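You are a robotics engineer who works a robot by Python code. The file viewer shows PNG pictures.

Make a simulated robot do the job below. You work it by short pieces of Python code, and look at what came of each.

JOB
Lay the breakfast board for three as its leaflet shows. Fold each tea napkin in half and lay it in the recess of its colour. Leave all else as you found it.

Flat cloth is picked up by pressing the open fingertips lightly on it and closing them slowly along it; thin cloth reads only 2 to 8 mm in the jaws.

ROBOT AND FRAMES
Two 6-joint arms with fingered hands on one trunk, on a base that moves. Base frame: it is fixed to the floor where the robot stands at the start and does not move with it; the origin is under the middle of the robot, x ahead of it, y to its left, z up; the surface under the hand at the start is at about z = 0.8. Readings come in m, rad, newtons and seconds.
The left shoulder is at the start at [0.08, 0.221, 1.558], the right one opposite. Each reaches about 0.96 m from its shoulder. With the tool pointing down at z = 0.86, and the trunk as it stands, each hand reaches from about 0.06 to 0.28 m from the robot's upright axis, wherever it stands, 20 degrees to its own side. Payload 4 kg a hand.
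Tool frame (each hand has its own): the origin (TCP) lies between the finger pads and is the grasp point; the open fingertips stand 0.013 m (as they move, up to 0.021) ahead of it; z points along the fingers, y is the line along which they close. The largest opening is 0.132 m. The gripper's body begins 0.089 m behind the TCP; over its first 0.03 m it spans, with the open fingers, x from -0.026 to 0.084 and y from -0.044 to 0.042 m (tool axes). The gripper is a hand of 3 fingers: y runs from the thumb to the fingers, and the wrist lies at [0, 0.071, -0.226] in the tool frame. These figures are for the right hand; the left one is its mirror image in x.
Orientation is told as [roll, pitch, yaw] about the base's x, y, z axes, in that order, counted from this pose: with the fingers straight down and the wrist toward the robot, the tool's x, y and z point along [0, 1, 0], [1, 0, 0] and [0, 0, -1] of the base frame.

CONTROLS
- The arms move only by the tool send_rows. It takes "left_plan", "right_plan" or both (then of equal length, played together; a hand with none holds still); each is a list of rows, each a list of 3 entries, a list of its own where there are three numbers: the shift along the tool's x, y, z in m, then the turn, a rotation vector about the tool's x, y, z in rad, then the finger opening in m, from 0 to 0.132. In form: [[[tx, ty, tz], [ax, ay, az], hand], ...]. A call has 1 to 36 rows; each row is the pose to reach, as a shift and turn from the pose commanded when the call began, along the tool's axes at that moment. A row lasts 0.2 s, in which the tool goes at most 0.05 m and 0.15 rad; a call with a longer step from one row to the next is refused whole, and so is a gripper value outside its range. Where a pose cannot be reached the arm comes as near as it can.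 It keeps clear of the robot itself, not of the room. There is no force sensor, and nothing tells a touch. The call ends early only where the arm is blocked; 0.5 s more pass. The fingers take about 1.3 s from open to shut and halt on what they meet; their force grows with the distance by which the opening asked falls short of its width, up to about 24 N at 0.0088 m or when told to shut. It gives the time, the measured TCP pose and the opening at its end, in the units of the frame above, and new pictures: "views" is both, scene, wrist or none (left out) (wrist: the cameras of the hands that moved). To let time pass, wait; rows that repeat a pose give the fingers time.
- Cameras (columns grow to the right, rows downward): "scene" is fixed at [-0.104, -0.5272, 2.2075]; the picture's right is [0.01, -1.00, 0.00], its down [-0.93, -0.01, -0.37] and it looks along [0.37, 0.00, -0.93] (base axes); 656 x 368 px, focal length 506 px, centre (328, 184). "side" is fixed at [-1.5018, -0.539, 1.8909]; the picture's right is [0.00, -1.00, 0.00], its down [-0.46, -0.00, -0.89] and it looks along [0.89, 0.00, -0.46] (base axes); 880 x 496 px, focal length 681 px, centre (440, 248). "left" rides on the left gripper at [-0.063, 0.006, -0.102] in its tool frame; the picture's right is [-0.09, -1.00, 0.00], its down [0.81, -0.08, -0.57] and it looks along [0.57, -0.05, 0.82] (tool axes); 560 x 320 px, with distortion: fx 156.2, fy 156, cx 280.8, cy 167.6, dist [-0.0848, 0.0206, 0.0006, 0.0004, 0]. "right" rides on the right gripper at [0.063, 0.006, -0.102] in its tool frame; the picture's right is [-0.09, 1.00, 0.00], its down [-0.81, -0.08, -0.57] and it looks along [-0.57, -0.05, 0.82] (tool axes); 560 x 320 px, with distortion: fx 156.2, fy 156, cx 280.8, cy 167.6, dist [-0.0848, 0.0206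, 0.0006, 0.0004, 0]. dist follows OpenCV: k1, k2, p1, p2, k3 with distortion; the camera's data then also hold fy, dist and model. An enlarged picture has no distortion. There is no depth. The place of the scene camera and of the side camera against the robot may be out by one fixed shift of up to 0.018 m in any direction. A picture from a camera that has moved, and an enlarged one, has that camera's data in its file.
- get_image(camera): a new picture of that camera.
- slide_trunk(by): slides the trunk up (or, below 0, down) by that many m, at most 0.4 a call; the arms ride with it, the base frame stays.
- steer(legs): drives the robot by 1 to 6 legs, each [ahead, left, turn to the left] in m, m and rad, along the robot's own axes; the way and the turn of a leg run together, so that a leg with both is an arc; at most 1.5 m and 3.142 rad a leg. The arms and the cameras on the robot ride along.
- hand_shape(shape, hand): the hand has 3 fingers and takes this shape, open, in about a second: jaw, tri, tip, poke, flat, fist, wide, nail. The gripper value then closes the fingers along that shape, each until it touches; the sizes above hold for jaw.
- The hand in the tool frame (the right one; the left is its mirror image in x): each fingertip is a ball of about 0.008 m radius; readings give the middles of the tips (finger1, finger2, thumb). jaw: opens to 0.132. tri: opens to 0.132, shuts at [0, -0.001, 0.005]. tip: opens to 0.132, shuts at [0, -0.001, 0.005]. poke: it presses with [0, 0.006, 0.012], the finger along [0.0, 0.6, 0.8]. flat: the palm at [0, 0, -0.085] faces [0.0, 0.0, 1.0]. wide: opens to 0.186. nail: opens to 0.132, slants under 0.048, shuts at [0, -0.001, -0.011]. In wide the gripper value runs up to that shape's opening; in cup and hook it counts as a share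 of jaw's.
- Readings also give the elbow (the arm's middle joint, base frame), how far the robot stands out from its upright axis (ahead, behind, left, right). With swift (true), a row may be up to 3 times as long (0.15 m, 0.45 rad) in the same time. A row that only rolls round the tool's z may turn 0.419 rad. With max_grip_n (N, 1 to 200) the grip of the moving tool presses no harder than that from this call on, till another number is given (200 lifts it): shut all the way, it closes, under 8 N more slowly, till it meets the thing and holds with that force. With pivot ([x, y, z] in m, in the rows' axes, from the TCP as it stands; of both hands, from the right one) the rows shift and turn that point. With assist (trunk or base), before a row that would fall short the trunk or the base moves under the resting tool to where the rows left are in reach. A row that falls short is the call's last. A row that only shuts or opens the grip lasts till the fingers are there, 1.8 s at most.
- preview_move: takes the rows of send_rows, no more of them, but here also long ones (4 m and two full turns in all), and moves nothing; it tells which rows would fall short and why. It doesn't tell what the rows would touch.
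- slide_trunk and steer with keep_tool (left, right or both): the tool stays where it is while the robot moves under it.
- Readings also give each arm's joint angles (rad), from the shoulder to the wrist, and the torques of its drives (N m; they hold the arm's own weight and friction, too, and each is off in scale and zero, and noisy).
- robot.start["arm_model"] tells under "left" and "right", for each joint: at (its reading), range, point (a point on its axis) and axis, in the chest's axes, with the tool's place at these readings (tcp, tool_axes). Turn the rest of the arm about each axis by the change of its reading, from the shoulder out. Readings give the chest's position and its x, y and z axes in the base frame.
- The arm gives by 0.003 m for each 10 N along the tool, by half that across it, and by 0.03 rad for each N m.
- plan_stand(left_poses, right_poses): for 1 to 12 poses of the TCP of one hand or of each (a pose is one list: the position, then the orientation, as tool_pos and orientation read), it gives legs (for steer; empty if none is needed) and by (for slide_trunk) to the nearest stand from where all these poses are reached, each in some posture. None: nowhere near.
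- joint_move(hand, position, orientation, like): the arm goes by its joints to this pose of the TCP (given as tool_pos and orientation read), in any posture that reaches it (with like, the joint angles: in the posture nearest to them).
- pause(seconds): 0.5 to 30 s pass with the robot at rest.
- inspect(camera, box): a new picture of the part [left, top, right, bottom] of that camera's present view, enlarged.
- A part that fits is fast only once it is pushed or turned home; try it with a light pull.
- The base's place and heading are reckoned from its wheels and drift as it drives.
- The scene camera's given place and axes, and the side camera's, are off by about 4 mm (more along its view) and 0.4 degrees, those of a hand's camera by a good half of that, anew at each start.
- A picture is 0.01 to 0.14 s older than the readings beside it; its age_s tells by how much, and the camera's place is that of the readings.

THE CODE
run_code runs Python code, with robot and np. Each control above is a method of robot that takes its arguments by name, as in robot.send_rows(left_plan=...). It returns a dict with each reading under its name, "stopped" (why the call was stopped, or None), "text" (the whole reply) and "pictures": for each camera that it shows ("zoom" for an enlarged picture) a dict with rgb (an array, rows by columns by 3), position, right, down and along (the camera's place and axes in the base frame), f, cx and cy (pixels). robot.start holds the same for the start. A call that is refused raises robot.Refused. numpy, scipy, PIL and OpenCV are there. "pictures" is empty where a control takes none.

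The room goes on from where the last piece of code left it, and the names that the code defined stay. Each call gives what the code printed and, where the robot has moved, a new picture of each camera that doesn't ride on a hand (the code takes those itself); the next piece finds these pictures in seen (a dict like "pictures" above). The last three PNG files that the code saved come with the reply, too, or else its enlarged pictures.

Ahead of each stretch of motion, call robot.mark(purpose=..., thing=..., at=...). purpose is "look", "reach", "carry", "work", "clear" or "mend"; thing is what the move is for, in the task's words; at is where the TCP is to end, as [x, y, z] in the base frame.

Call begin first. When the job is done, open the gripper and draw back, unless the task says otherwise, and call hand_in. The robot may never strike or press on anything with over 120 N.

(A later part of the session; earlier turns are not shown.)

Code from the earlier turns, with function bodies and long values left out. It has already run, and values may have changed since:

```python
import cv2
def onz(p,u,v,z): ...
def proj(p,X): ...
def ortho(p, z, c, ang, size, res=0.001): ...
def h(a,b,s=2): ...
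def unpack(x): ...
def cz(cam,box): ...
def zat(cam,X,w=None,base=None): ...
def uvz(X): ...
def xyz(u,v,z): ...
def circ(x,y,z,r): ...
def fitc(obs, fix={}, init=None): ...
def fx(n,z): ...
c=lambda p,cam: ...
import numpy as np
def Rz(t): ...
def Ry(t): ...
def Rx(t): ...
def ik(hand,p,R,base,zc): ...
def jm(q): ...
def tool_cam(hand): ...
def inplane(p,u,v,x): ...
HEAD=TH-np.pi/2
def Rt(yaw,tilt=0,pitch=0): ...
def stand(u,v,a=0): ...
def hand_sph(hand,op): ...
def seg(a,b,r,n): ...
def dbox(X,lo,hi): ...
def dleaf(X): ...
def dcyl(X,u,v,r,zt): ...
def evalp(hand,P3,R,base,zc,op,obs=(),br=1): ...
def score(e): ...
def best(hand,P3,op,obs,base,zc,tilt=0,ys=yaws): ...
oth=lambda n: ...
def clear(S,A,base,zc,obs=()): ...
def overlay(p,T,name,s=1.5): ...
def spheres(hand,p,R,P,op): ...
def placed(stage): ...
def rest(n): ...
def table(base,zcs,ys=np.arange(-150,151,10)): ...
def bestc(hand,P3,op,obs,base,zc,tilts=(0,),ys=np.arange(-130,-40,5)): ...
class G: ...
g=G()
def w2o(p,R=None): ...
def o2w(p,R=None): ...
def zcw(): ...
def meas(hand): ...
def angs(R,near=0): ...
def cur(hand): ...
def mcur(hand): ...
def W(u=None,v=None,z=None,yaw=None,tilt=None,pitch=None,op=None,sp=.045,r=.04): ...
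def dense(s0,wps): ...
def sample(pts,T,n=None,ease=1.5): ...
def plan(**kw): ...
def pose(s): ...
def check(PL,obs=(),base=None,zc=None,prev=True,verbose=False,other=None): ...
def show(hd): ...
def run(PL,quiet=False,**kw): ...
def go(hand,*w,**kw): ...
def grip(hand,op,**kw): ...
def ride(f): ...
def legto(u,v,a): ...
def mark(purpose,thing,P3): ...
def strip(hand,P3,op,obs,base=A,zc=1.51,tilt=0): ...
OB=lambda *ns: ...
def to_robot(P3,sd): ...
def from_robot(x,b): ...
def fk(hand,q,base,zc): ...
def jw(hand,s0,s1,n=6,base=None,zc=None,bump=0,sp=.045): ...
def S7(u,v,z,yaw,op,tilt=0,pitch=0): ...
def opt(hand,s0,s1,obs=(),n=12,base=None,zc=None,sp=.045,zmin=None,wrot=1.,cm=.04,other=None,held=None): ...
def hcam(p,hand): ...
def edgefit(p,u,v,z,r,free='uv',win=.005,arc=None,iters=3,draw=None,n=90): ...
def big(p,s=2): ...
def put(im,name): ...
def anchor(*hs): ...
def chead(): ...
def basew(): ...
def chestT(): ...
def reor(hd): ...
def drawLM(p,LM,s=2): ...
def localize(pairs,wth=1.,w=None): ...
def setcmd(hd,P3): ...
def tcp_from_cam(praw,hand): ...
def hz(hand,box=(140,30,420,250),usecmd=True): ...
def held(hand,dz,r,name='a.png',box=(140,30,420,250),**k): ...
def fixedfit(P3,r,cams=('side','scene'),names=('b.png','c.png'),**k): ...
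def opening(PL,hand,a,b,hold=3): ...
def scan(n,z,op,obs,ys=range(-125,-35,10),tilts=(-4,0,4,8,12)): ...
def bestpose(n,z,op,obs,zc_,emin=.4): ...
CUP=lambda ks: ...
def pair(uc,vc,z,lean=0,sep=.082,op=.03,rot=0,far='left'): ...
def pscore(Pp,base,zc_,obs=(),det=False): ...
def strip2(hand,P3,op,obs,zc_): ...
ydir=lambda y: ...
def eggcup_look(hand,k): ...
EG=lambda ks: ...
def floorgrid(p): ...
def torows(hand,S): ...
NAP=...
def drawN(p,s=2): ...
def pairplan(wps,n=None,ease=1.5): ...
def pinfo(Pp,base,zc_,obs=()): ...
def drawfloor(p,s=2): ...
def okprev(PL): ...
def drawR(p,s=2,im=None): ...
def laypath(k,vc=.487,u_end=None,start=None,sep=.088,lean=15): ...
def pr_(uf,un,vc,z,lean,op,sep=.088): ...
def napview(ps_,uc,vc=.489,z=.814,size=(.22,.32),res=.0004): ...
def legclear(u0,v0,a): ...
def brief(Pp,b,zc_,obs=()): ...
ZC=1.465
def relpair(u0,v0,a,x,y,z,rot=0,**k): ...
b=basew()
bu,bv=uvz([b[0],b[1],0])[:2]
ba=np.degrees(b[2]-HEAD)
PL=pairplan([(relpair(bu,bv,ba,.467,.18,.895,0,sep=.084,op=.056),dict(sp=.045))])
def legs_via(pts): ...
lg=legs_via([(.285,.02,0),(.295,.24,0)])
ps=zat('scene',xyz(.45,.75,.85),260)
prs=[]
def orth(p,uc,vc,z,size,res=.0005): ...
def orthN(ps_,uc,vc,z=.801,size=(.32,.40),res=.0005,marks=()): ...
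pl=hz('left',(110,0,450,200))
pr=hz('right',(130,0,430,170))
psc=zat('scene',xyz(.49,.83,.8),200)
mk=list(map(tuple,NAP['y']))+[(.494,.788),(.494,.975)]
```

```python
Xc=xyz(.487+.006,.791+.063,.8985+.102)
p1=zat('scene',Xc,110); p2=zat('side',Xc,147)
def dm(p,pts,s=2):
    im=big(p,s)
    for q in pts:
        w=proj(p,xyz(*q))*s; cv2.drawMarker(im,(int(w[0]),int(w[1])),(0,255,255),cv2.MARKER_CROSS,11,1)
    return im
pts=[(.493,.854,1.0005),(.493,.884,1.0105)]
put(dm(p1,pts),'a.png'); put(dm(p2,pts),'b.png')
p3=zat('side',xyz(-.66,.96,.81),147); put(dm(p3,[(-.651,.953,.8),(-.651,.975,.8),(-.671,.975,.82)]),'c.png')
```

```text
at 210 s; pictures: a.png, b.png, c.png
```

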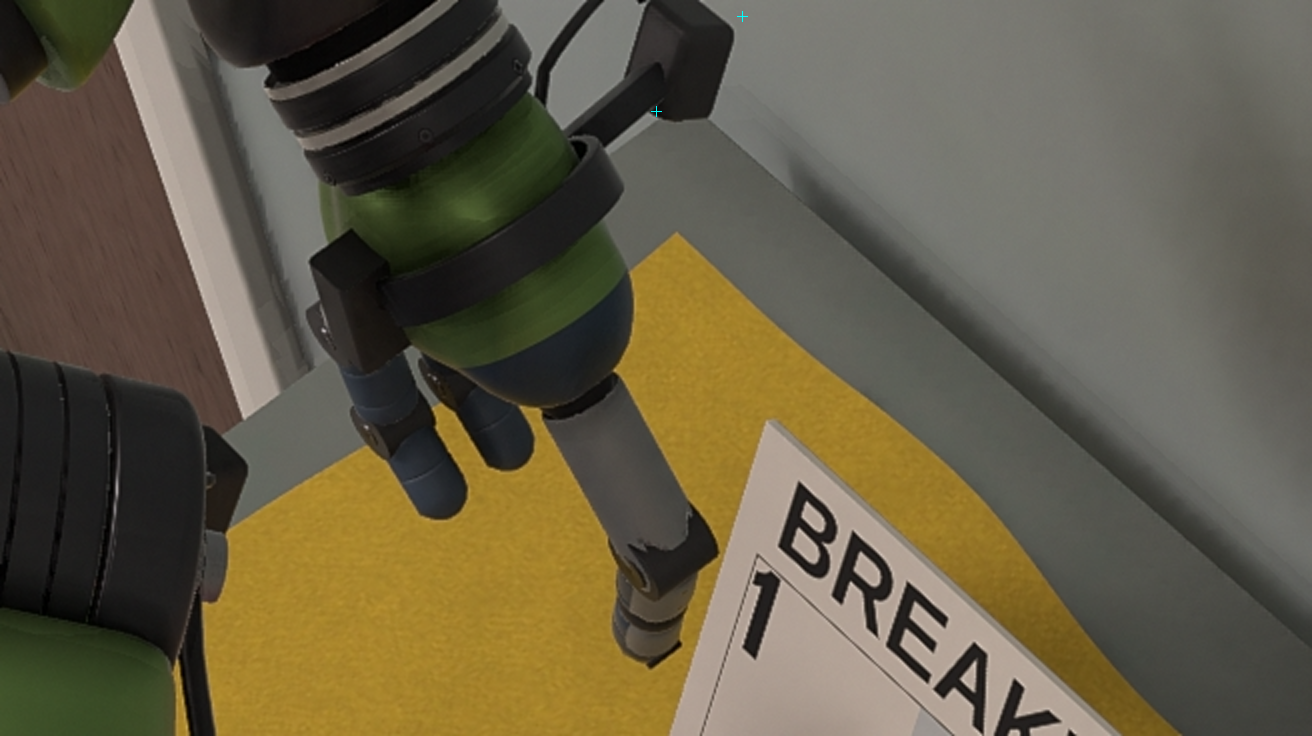

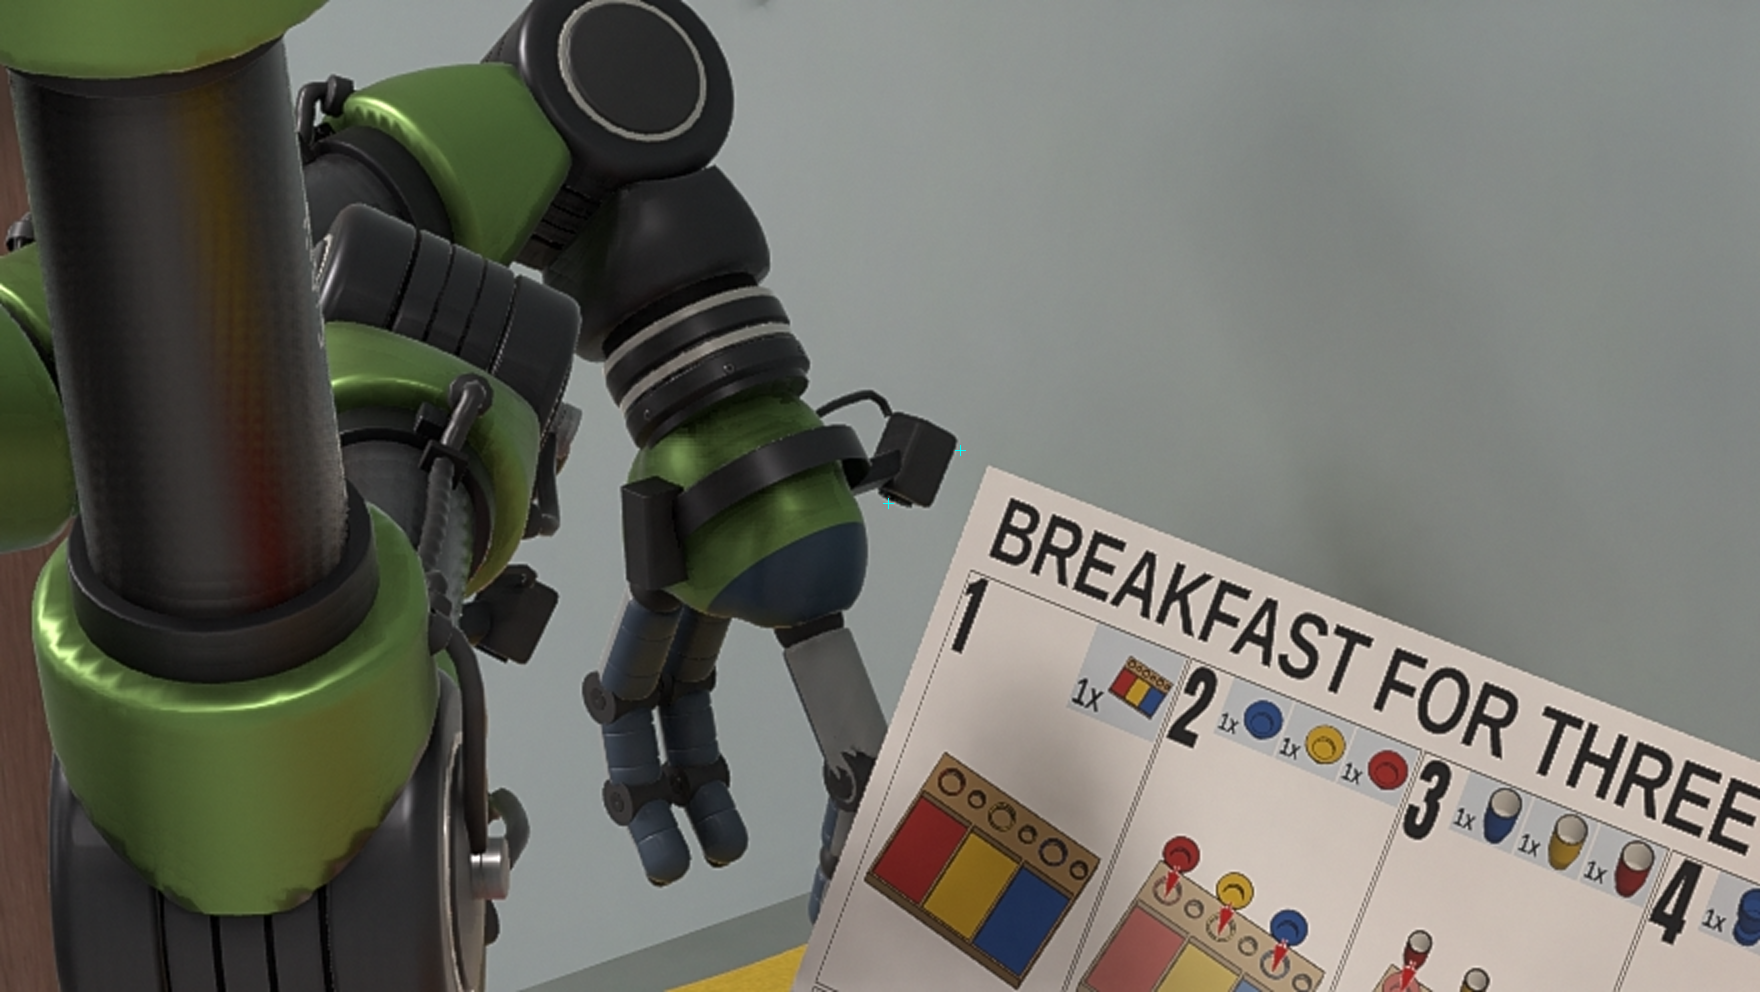

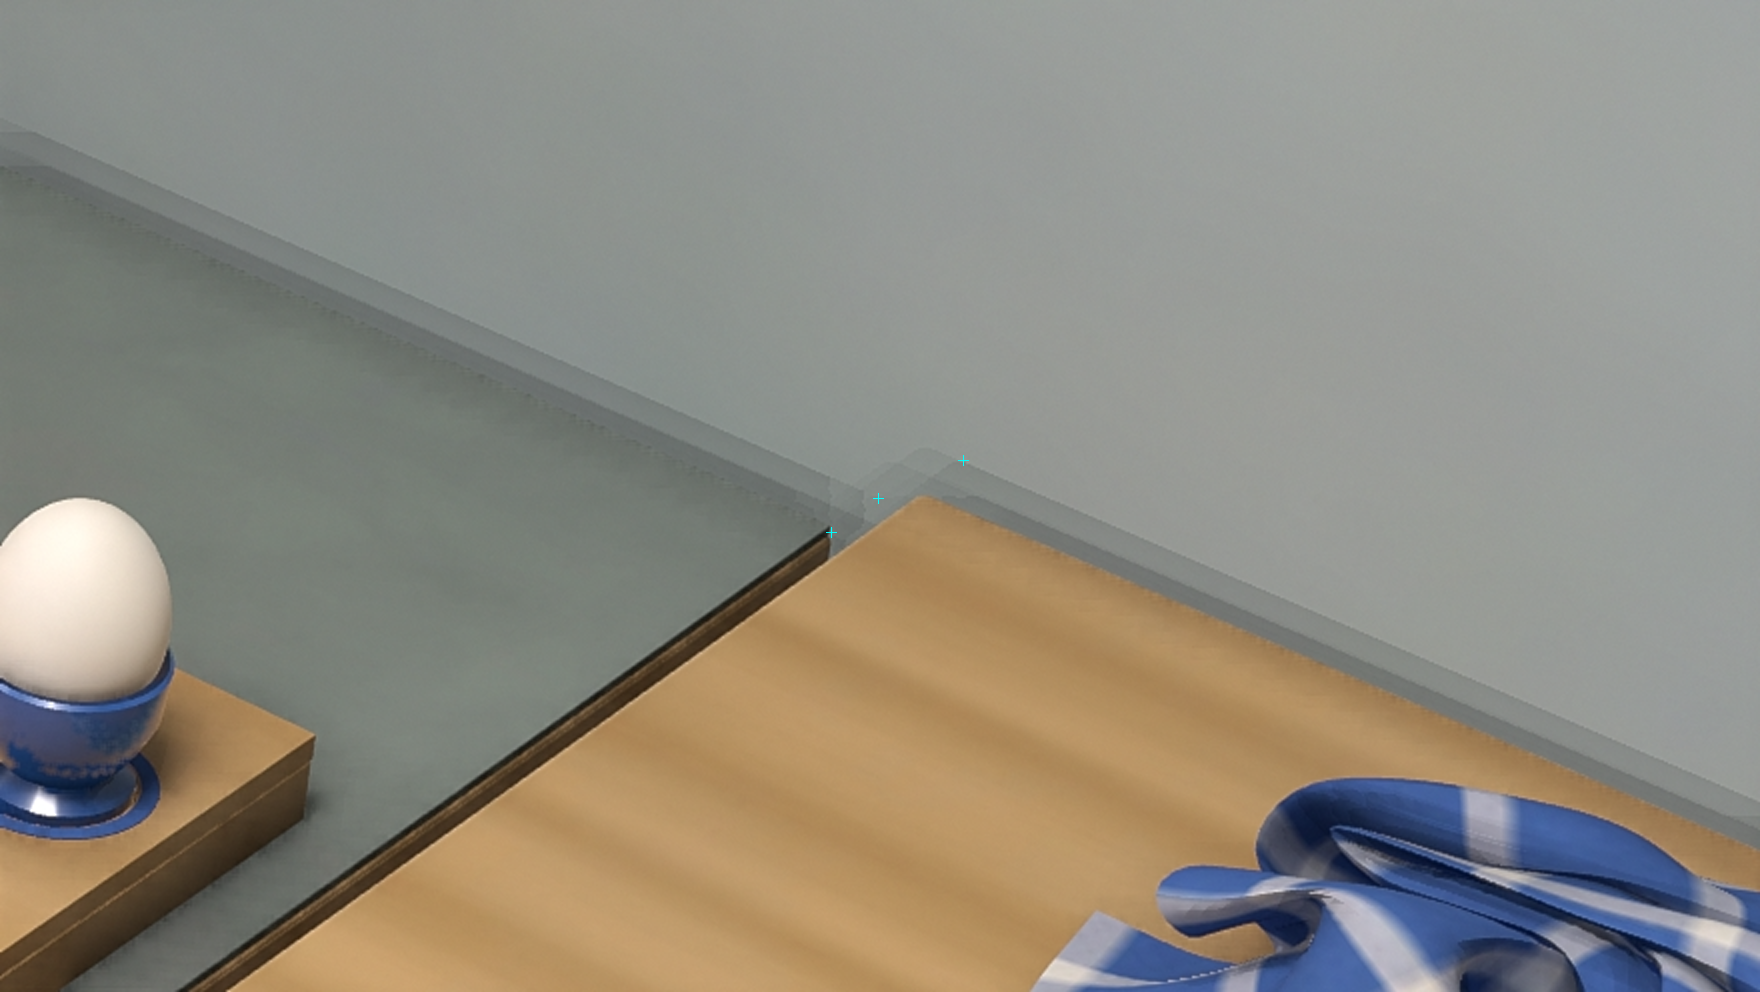

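```python
YP=dict(sep=.0864,rot=-5.6)
PL=pairplan([(pair(.4898,.786,.845,op=.056,**YP),dict(sp=.03,r=.025)),(pair(.4898,.790,.822,op=.056,**YP),dict(sp=.014,r=.005)),(pair(.4898,.790,.8125,op=.056,**YP),dict(sp=.005))])
check(PL,verbose=True)
b=basew(); bu,bv=uvz([b[0],b[1],0])[:2]; ba=np.degrees(b[2]-HEAD); B=stand(bu,bv,ba)
for (uc,vc,z,rot) in [(.488,.79,.85,-5),(.48,.785,.9,-1),(.47,.78,.968,3),(.465,.78,.968,2),(.465,.78,.968,0)]:
    print(uc,vc,z,rot,brief(pair(uc,vc,z,0,sep=.0864,op=.008,rot=rot),B,zcw()))
```

```text
1 [ 0.483  0.8    0.889 89.235  0.     0.     0.056] [ 0.06  0.28  1.41  0.7  -1.7   1.59] {'wall': 85, 'leaf': 88, 'table': 143, 'col': 129, 'obj': 1000}
2 [ 0.482  0.823  0.874 87.663  0.     0.     0.056] [ 0.05  0.35  1.25  0.7  -1.66  1.53] {'wall': 61, 'leaf': 99, 'table': 128, 'col': 144, 'obj': 1000}
3 [ 0.482  0.849  0.859 85.949  0.     0.     0.056] [ 0.05  0.45  1.06  0.69 -1.6   1.44] {'wall': 35, 'leaf': 115, 'table': 113, 'col': 162, 'obj': 1000}
4 [ 0.481  0.869  0.844 84.659  0.     0.     0.056] [ 0.05  0.54  0.86  0.69 -1.53  1.36] {'wall': 15, 'leaf': 131, 'table': 98, 'col': 179, 'obj': 1000}
5 [ 0.481  0.875  0.829 84.4    0.     0.     0.056] [ 0.05  0.59  0.73  0.69 -1.48  1.31] {'wall': 9, 'leaf': 139, 'table': 84, 'col': 188, 'obj': 1000}
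6 [ 0.481  0.876  0.819 84.4    0.     0.     0.056] [ 0.05  0.62  0.65  0.7  -1.43  1.28] {'wall': 8, 'leaf': 144, 'table': 74, 'col': 192, 'obj': 1000}
7 [ 0.481  0.876  0.814 84.4    0.     0.     0.056] [ 0.05  0.63  0.62  0.7  -1.42  1.26] {'wall': 8, 'leaf': 145, 'table': 70, 'col': 194, 'obj': 1000}
8 [ 0.481  0.876  0.812 84.4    0.     0.     0.056] [ 0.05  0.64  0.6   0.7  -1.41  1.25] {'wall': 8, 'leaf': 146, 'table': 68, 'col': 195, 'obj': 1000}
left 8 rows {'wall': (8, 7), 'leaf': (88, 1), 'table': (68, 8), 'col': (129, 1), 'obj': (1000, 1)} jm [1.81 1.43 0.57 2.16 0.31 1.41] |q6|min 1.41 dq 0.20
1 [  0.485   0.632   0.889 -90.772   0.      0.      0.056] [-0.81  0.19  1.52  0.49 -1.21  2.33] {'wall': 253, 'leaf': 85, 'table': 138, 'col': 58, 'obj': 1000}
2 [  0.489   0.654   0.874 -92.363   0.      0.      0.056] [-0.78  0.24  1.41  0.5  -1.16  2.3 ] {'wall': 231, 'leaf': 82, 'table': 136, 'col': 68, 'obj': 1000}
3 [  0.494   0.679   0.859 -94.1     0.      0.      0.056] [-0.76  0.3   1.28  0.51 -1.09  2.27] {'wall': 206, 'leaf': 62, 'table': 120, 'col': 76, 'obj': 1000}
4 [  0.498   0.697   0.843 -95.364   0.      0.      0.056] [-0.74  0.35  1.16  0.53 -1.03  2.24] {'wall': 188, 'leaf': 45, 'table': 104, 'col': 84, 'obj': 1000}
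5 [  0.498   0.703   0.829 -95.6     0.      0.      0.056] [-0.73  0.38  1.08  0.55 -0.99  2.2 ] {'wall': 183, 'leaf': 37, 'table': 89, 'col': 87, 'obj': 1000}
6 [  0.498   0.704   0.819 -95.6     0.      0.      0.056] [-0.73  0.39  1.04  0.56 -0.96  2.18] {'wall': 181, 'leaf': 34, 'table': 78, 'col': 89, 'obj': 1000}
7 [  0.498   0.704   0.814 -95.6     0.      0.      0.056] [-0.73  0.39  1.02  0.57 -0.94  2.17] {'wall': 181, 'leaf': 32, 'table': 73, 'col': 89, 'obj': 1000}
8 [  0.498   0.704   0.812 -95.6     0.      0.      0.056] [-0.73  0.39  1.01  0.57 -0.94  2.16] {'wall': 181, 'leaf': 32, 'table': 72, 'col': 89, 'obj': 1000}
right 8 rows {'wall': (181, 7), 'leaf': (32, 8), 'table': (72, 8), 'col': (58, 1), 'obj': (1000, 1)} jm [1.06 1.34 0.98 2.29 0.8  0.67] |q6|min 0.94 dq 0.13
arm-arm 9 mm row 1
preview: every row is in reach
0.488 0.79 0.85 -5 s8 aa23 el0.85/1.17
0.48 0.785 0.9 -1 s13 aa16 el1.11/1.37
0.47 0.78 0.968 3 s19 aa11 el1.35/1.58
0.465 0.78 0.968 2 s18 aa10 el1.34/1.59
0.465 0.78 0.968 0 s18 aa5 el1.33/1.59
at 210 s; pictures: scene, side
```

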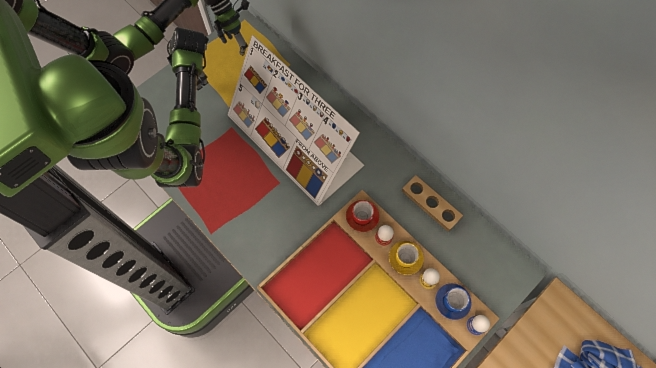

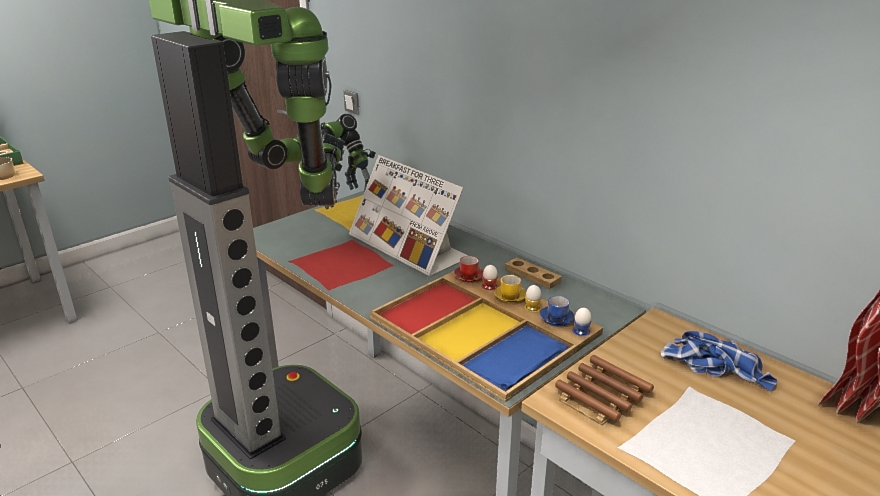

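```python
mark('reach','yellow tea napkin',(.481,.876,.8125))
r=run(PL)
print(r['left_joint torques'] if 'left_joint torques' in r else [k for k in r],r.get('right_joint torques'))
pl=hz('left',(140,60,420,260)); pr=hz('right',(140,60,420,260))
put(drawN(pl),'a.png'); put(drawN(pr),'b.png')
ps=zat('side',xyz(.49,.8,.88),150); put(drawN(ps),'c.png')
```

```text
left meas [ 0.4853  0.8748  0.8164 84.0626 -0.1146 -0.0573  0.055 ] err [ 0.0039 -0.0012  0.0039 -0.3374 -0.1146 -0.0573] 
   tips [[-0.0118, 0.0346, 0.0051], [0.0122, 0.035, 0.006], [-0.0008, -0.0375, 0.0052]] q [0.054, 0.628, 0.0, 0.625, 0.696, -1.421, 1.246] zc 1.4683
right meas [  0.5009   0.7015   0.8159 -95.3877  -0.1146  -0.0573   0.055 ] err [ 0.0027 -0.0025  0.0034  0.2123 -0.1146 -0.0573] 
   tips [[0.0121, 0.0355, 0.0054], [-0.0121, 0.036, 0.0043], [0.0005, -0.0367, 0.004]] q [-0.742, 0.405, 0.0, 0.993, 0.572, -0.927, 2.164] zc 1.4683
[-0.48, 21.06, -0.58, 5.95, 0.51, -0.16, -0.1] [-0.27, 22.85, 0.73, 6.02, 0.07, 0.57, 0.06]
at 212 s; pictures: scene, side, a.png, b.png, c.png
```

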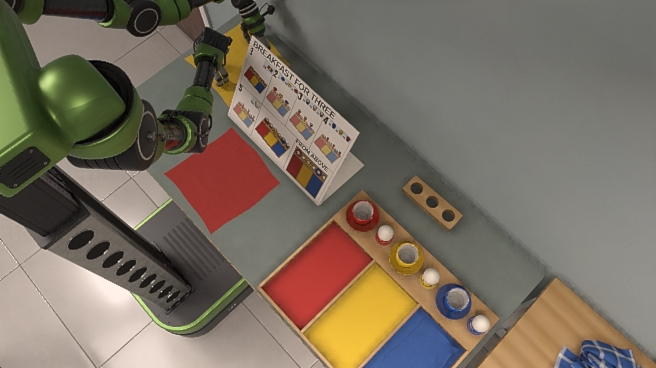

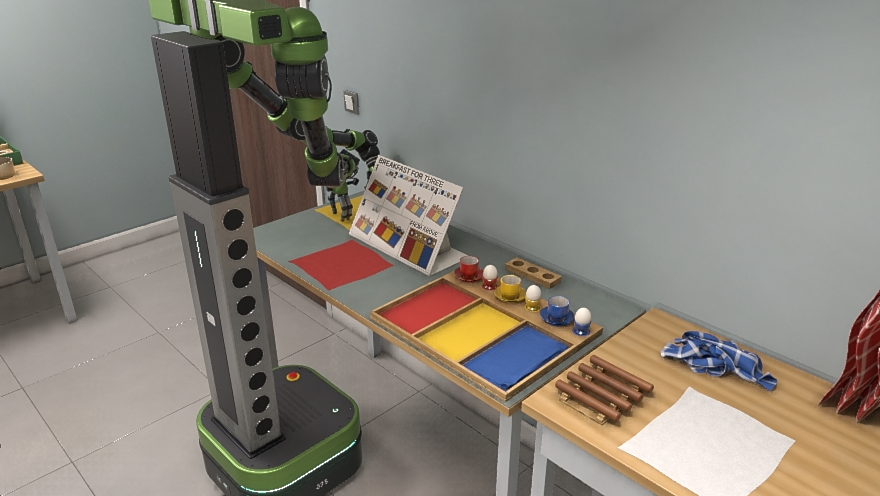

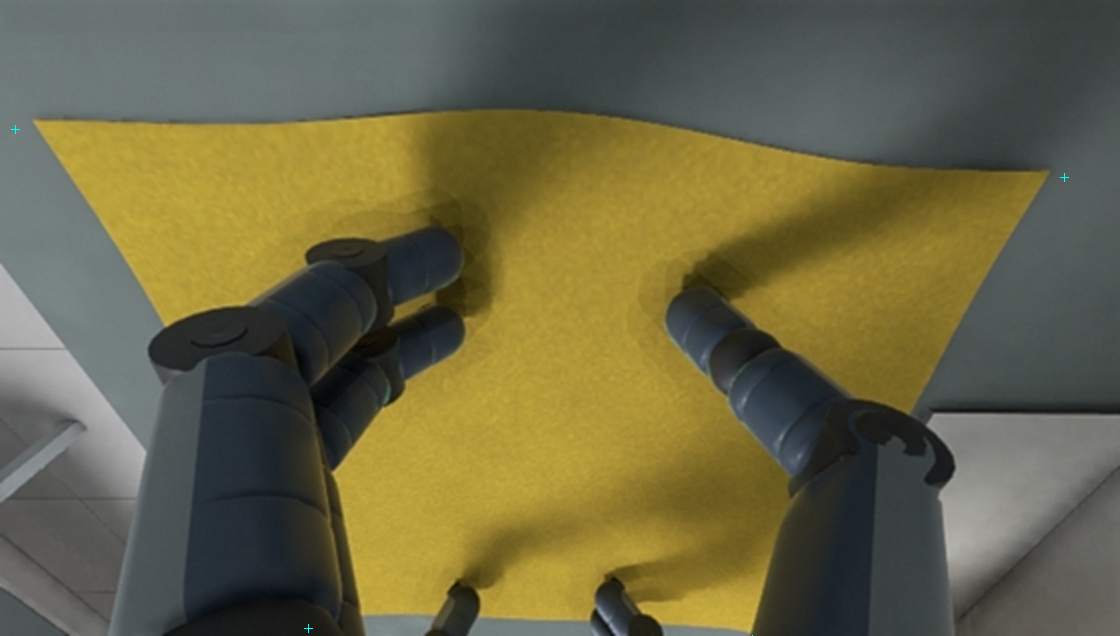

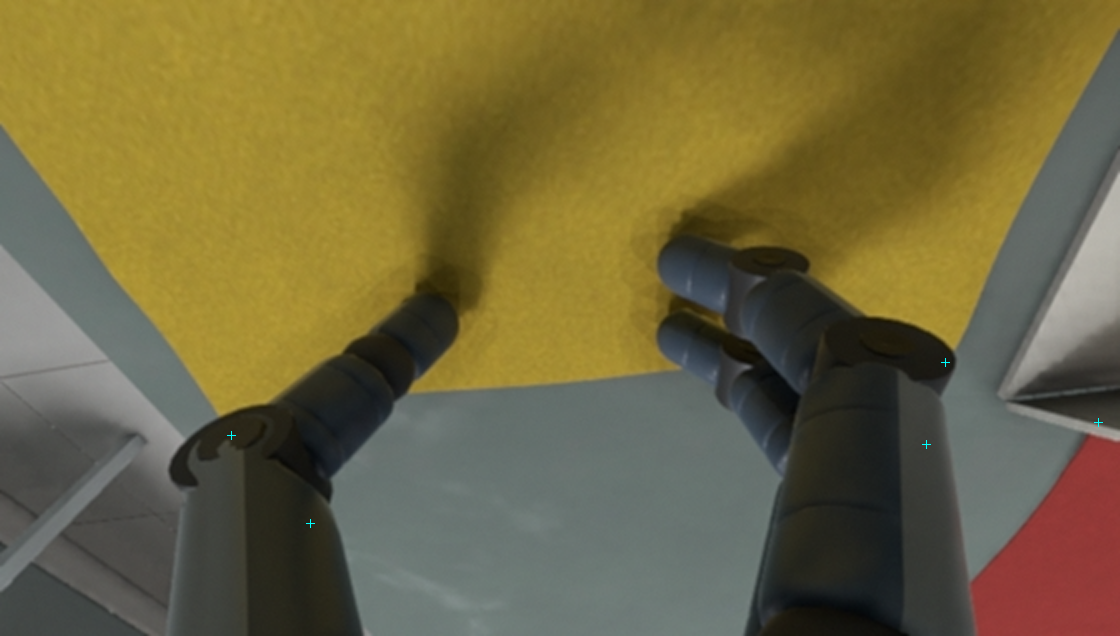

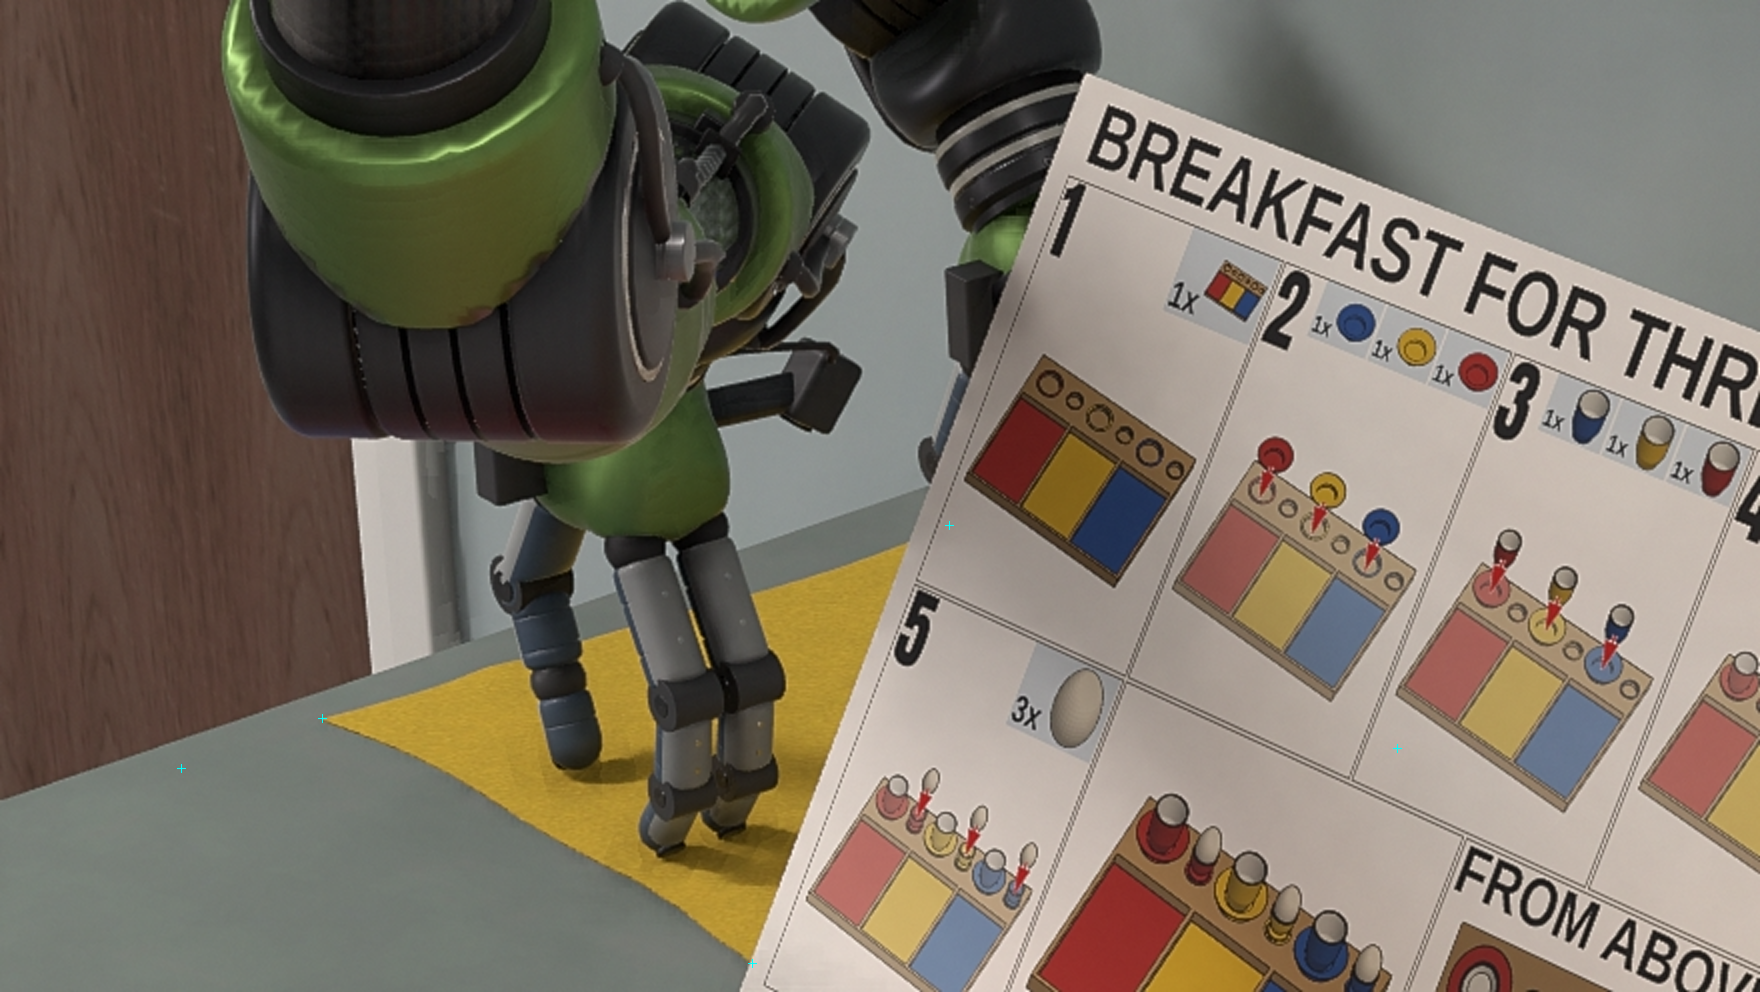

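```python
pl=hz('left',(100,60,460,300),usecmd=False); pr=hz('right',(100,30,460,270),usecmd=False)
ml,mr=mcur('left'),mcur('right')
mk=list(map(tuple,NAP['y']))+[tuple(ml[:2]),tuple(mr[:2])]
im=orthN([pl,pr],.49,.795,z=.802,size=(.32,.32),res=.0004,marks=mk); put(im,'a.png')
def edges(p,uc,vs,z=.802,col='y'):
    res=.0005;o=orth(p,uc,.5*(vs[0]+vs[-1]),z,(.34,.34),res).astype(float);H,Wd=o.shape[:2];vc=.5*(vs[0]+vs[-1])
    m=(o[...,0]-o[...,2]>50)&((o[...,1]-o[...,2]>40) if col=='y' else (o[...,0]-o[...,1]>35))
    for v in vs:
        row=np.where(m[int(round(H/2-(v-vc)/res))])[0]
        if len(row): a,b=uc-(row[0]-Wd/2)*res,uc-(row[-1]+1-Wd/2)*res; print('  v %.3f left %.4f right %.4f mid %.4f w %.4f'%(v,a,b,(a+b)/2,a-b))
print('left',ml[:3]); edges(pl,.49,[.9,.89,.88,.87,.86,.85]); print('right',mr[:3]); edges(pr,.49,[.75,.73,.72,.71,.70,.69])
```

```text
left [0.4853 0.8748 0.8164]
  v 0.900 left 0.6085 right 0.3655 mid 0.4870 w 0.2430
  v 0.890 left 0.6080 right 0.3660 mid 0.4870 w 0.2420
  v 0.880 left 0.6080 right 0.3660 mid 0.4870 w 0.2420
  v 0.870 left 0.6080 right 0.3660 mid 0.4870 w 0.2420
  v 0.860 left 0.5165 right 0.3660 mid 0.4412 w 0.1505
  v 0.850 left 0.5265 right 0.3655 mid 0.4460 w 0.1610
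right [0.5009 0.7015 0.8159]
  v 0.750 left 0.6215 right 0.3700 mid 0.4957 w 0.2515
  v 0.730 left 0.6240 right 0.3735 mid 0.4988 w 0.2505
  v 0.720 left 0.6240 right 0.3750 mid 0.4995 w 0.2490
  v 0.710 left 0.6240 right 0.3765 mid 0.5002 w 0.2475
  v 0.700 left 0.6250 right 0.3775 mid 0.5012 w 0.2475
  v 0.690 left 0.6260 right 0.3780 mid 0.5020 w 0.2480
at 212 s; pictures: a.png
```

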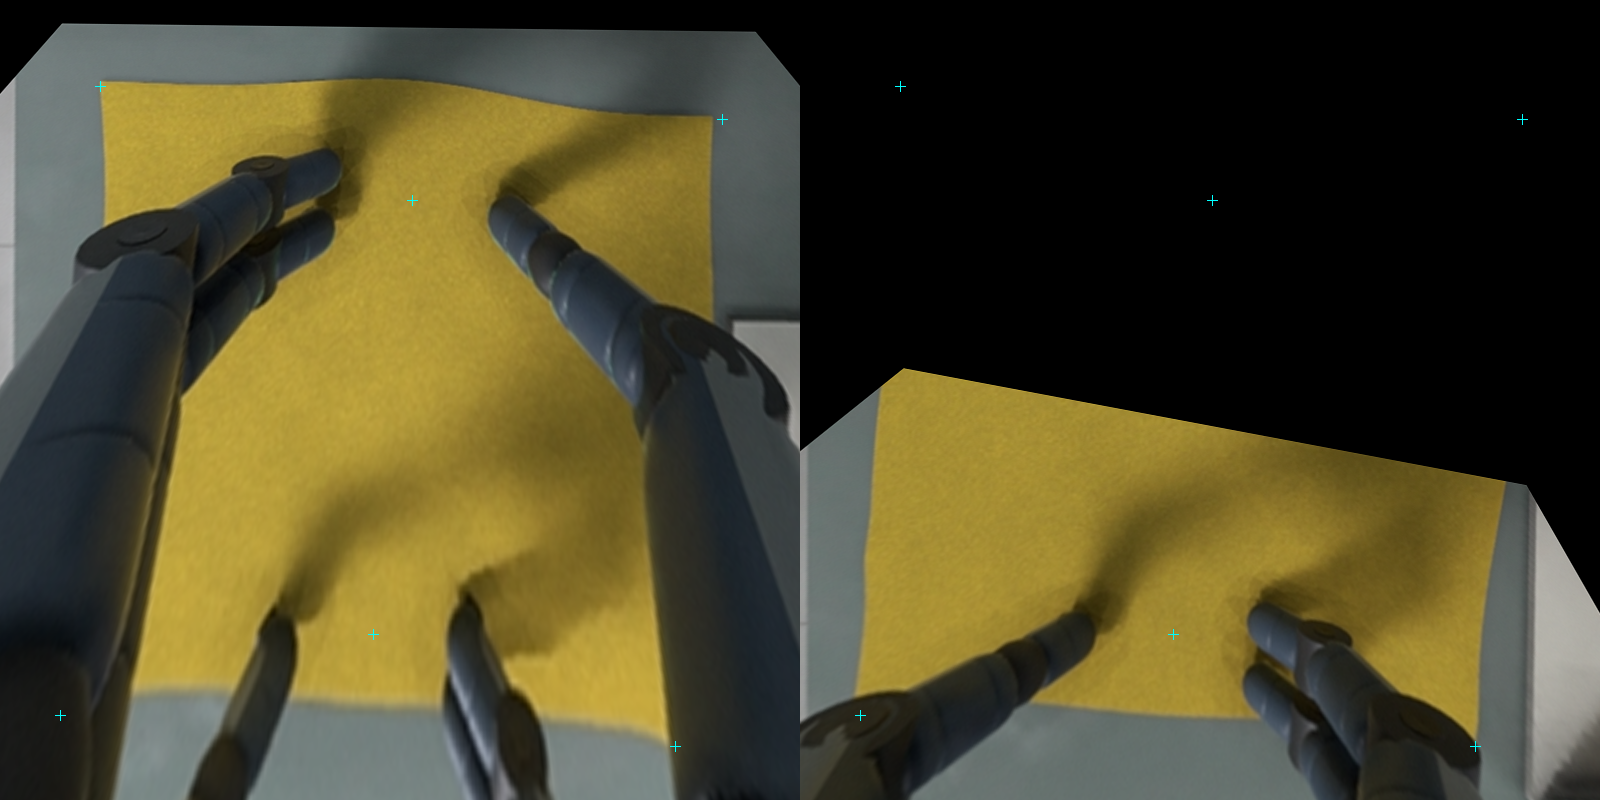

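```python
def pinch(dzl=0.,dzr=0.,op0=.056,n=12):
    ops=list(np.linspace(op0,0,n+1)[1:])
    if dzl or dzr: ops=[op0]+ops
    P={}
    for hd,dz in (('left',dzl),('right',dzr)):
        s=cur(hd); P[hd]=[[[0,0,float(dz)],[0,0,0],float(o)] for o in ops]
    r=robot.send_rows(left_plan=P['left'],right_plan=P['right'])
    for hd,dz in (('left',dzl),('right',dzr)):
        g.cmd[hd]=(g.cmd[hd][0]+g.cmd[hd][1][:,2]*dz,g.cmd[hd][1]); g.op[hd]=0.
    g.st=r
    print(r['stopped'],r['left_opening'],r['right_opening'],r['left_fingertips'],r['right_fingertips'])
    return r
print(type(g.st), list(g.st)[:5] if isinstance(g.st,dict) else '')
mark('work','yellow tea napkin',(.481,.876,.811))
r=pinch(.002,.001)
print(mcur('left'),mcur('right'),cur('left'),cur('right'))
pl=hz('left',(140,60,420,260)); pr=hz('right',(140,60,420,260))
put(drawN(pl),'a.png'); put(drawN(pr),'b.png')
```

```text
<class 'dict'> ['stopped', 'text', 'time', 'left_tool_pos', 'left_orientation']
None 0.0 0.0003 [[-0.0115, 0.0035, 0.0047], [0.0119, 0.0029, 0.0054], [-0.0002, -0.0031, 0.0042]] [[0.0124, 0.0042, 0.0046], [-0.0117, 0.0036, 0.0054], [0.0001, -0.0022, 0.0029]]
[ 0.485   0.8751  0.8153 84.0621 -0.1719 -0.2292  0.    ] [  0.4993   0.7006   0.8141 -95.3877  -0.1146  -0.0573   0.0003] [ 0.4814  0.876   0.8105 84.4     0.      0.      0.    ] [  0.4982   0.704    0.8115 -95.6      0.       0.       0.    ]
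at 221 s; pictures: scene, side, a.png, b.png
```

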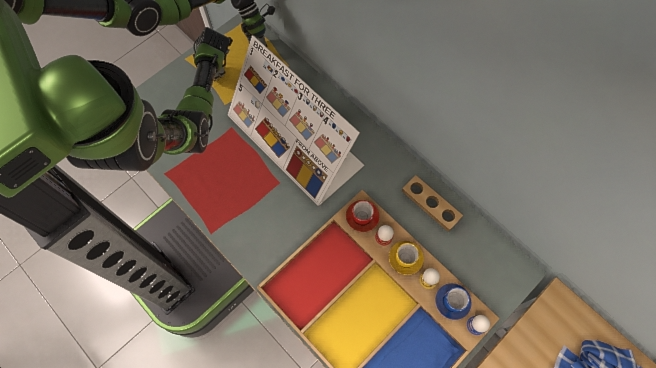

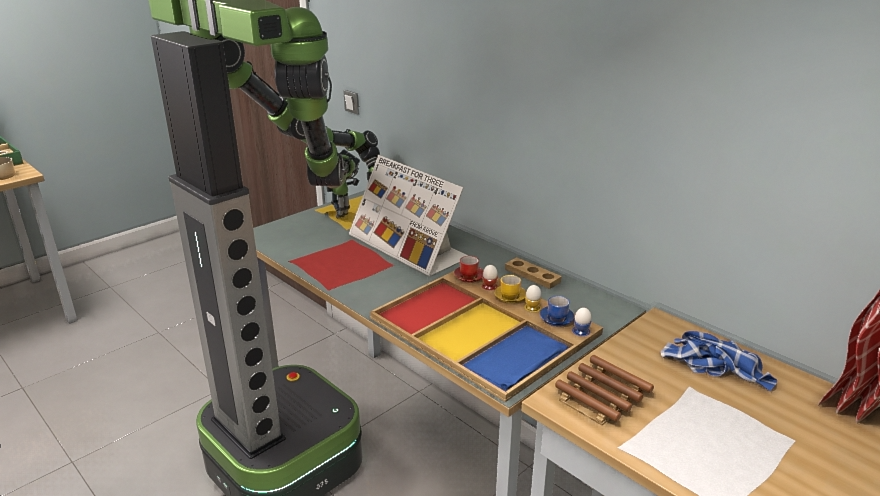

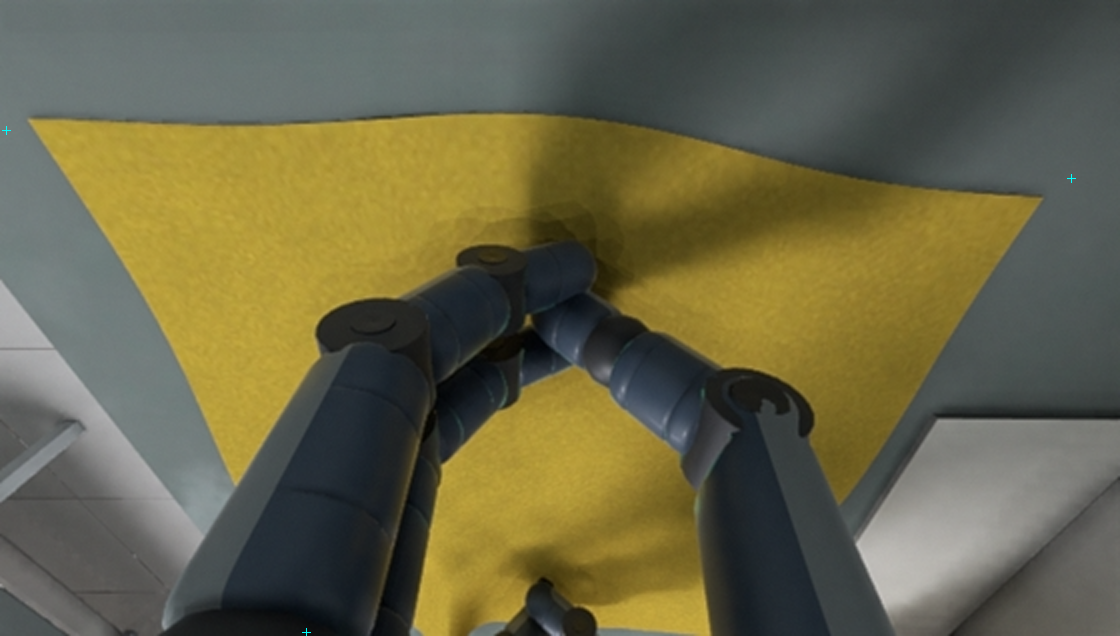

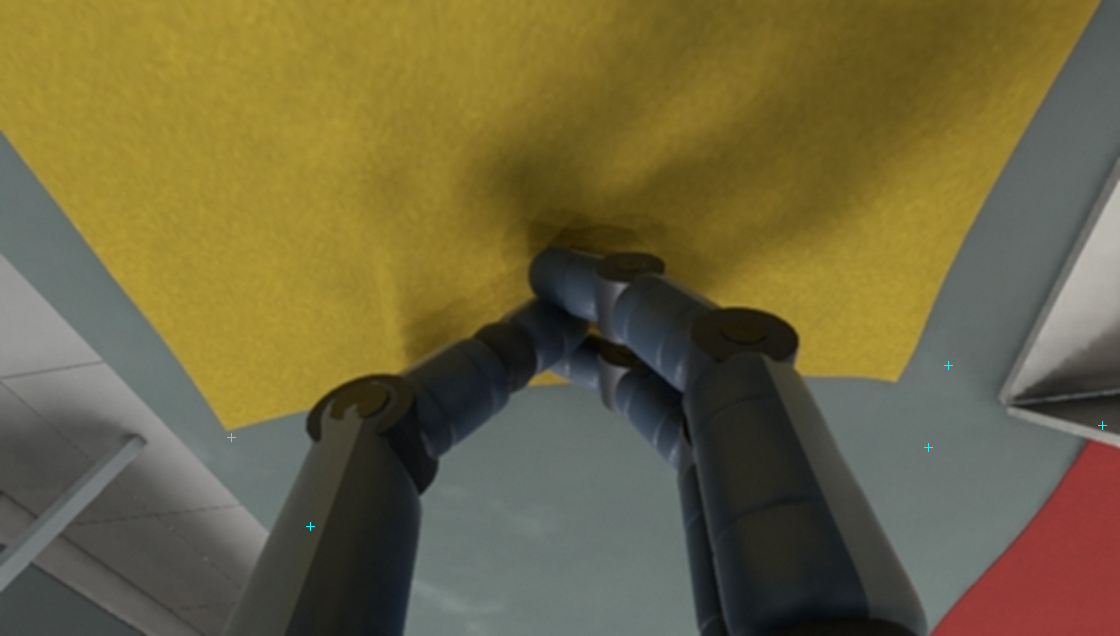

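```python
print(r['text'])
pl=hz('left',(100,60,460,300),usecmd=False); pr=hz('right',(100,30,460,270),usecmd=False)
ml,mr=mcur('left'),mcur('right')
mk=list(map(tuple,NAP['y']))+[tuple(ml[:2]),tuple(mr[:2])]
put(orthN([pl,pr],.49,.795,z=.802,size=(.32,.32),res=.0004,marks=mk),'a.png')
ps=zat('side',xyz(.49,.72,.82),100); put(drawN(ps),'b.png')
```

```text
time: 219.3
left_tool_pos: [0.973, -0.2907, 0.8153]
left_orientation: [-0.003, -0.004, 0.678]
left_opening: 0.0
left_shape: jaw
left_fingertips: [[-0.0115, 0.0035, 0.0047], [0.0119, 0.0029, 0.0054], [-0.0002, -0.0031, 0.0042]]
left_joint angles: [0.054, 0.637, 0.0, 0.604, 0.696, -1.41, 1.239]
left_joint torques: [-1.07, 20.18, -0.49, 5.52, 0.63, -0.23, -0.08]
left_elbow: [0.7918, -0.0348, 1.1896]
right_tool_pos: [0.8602, -0.1568, 0.8141]
right_orientation: [-0.002, -0.001, -2.454]
right_opening: 0.0003
right_shape: jaw
right_fingertips: [[0.0124, 0.0042, 0.0046], [-0.0117, 0.0036, 0.0054], [0.0001, -0.0022, 0.0029]]
right_joint angles: [-0.74, 0.407, 0.0, 0.988, 0.574, -0.925, 2.161]
right_joint torques: [-1.28, 22.76, 0.55, 5.62, 0.67, 0.8, 0.05]
right_elbow: [0.4777, -0.1824, 1.1395]
left joints allow a turn about the tool's z of: [0.175, -1.047]
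right joints allow a turn about the tool's z of: [0.524, -0.873]
trunk travel left (down, up): [-0.721, 0.119]
robot x, y, heading: [0.3921, 0.0343, -0.794]
stands out: [0.73, 0.29, 0.312, 0.321]
chest position: [0.3968, 0.0357, 1.4685]
chest axes: [[0.7021, -0.7121, -0.0022], [0.7121, 0.7021, -0.0005], [0.0019, -0.0012, 1.0]]
at 225 s; pictures: a.png, b.png
```

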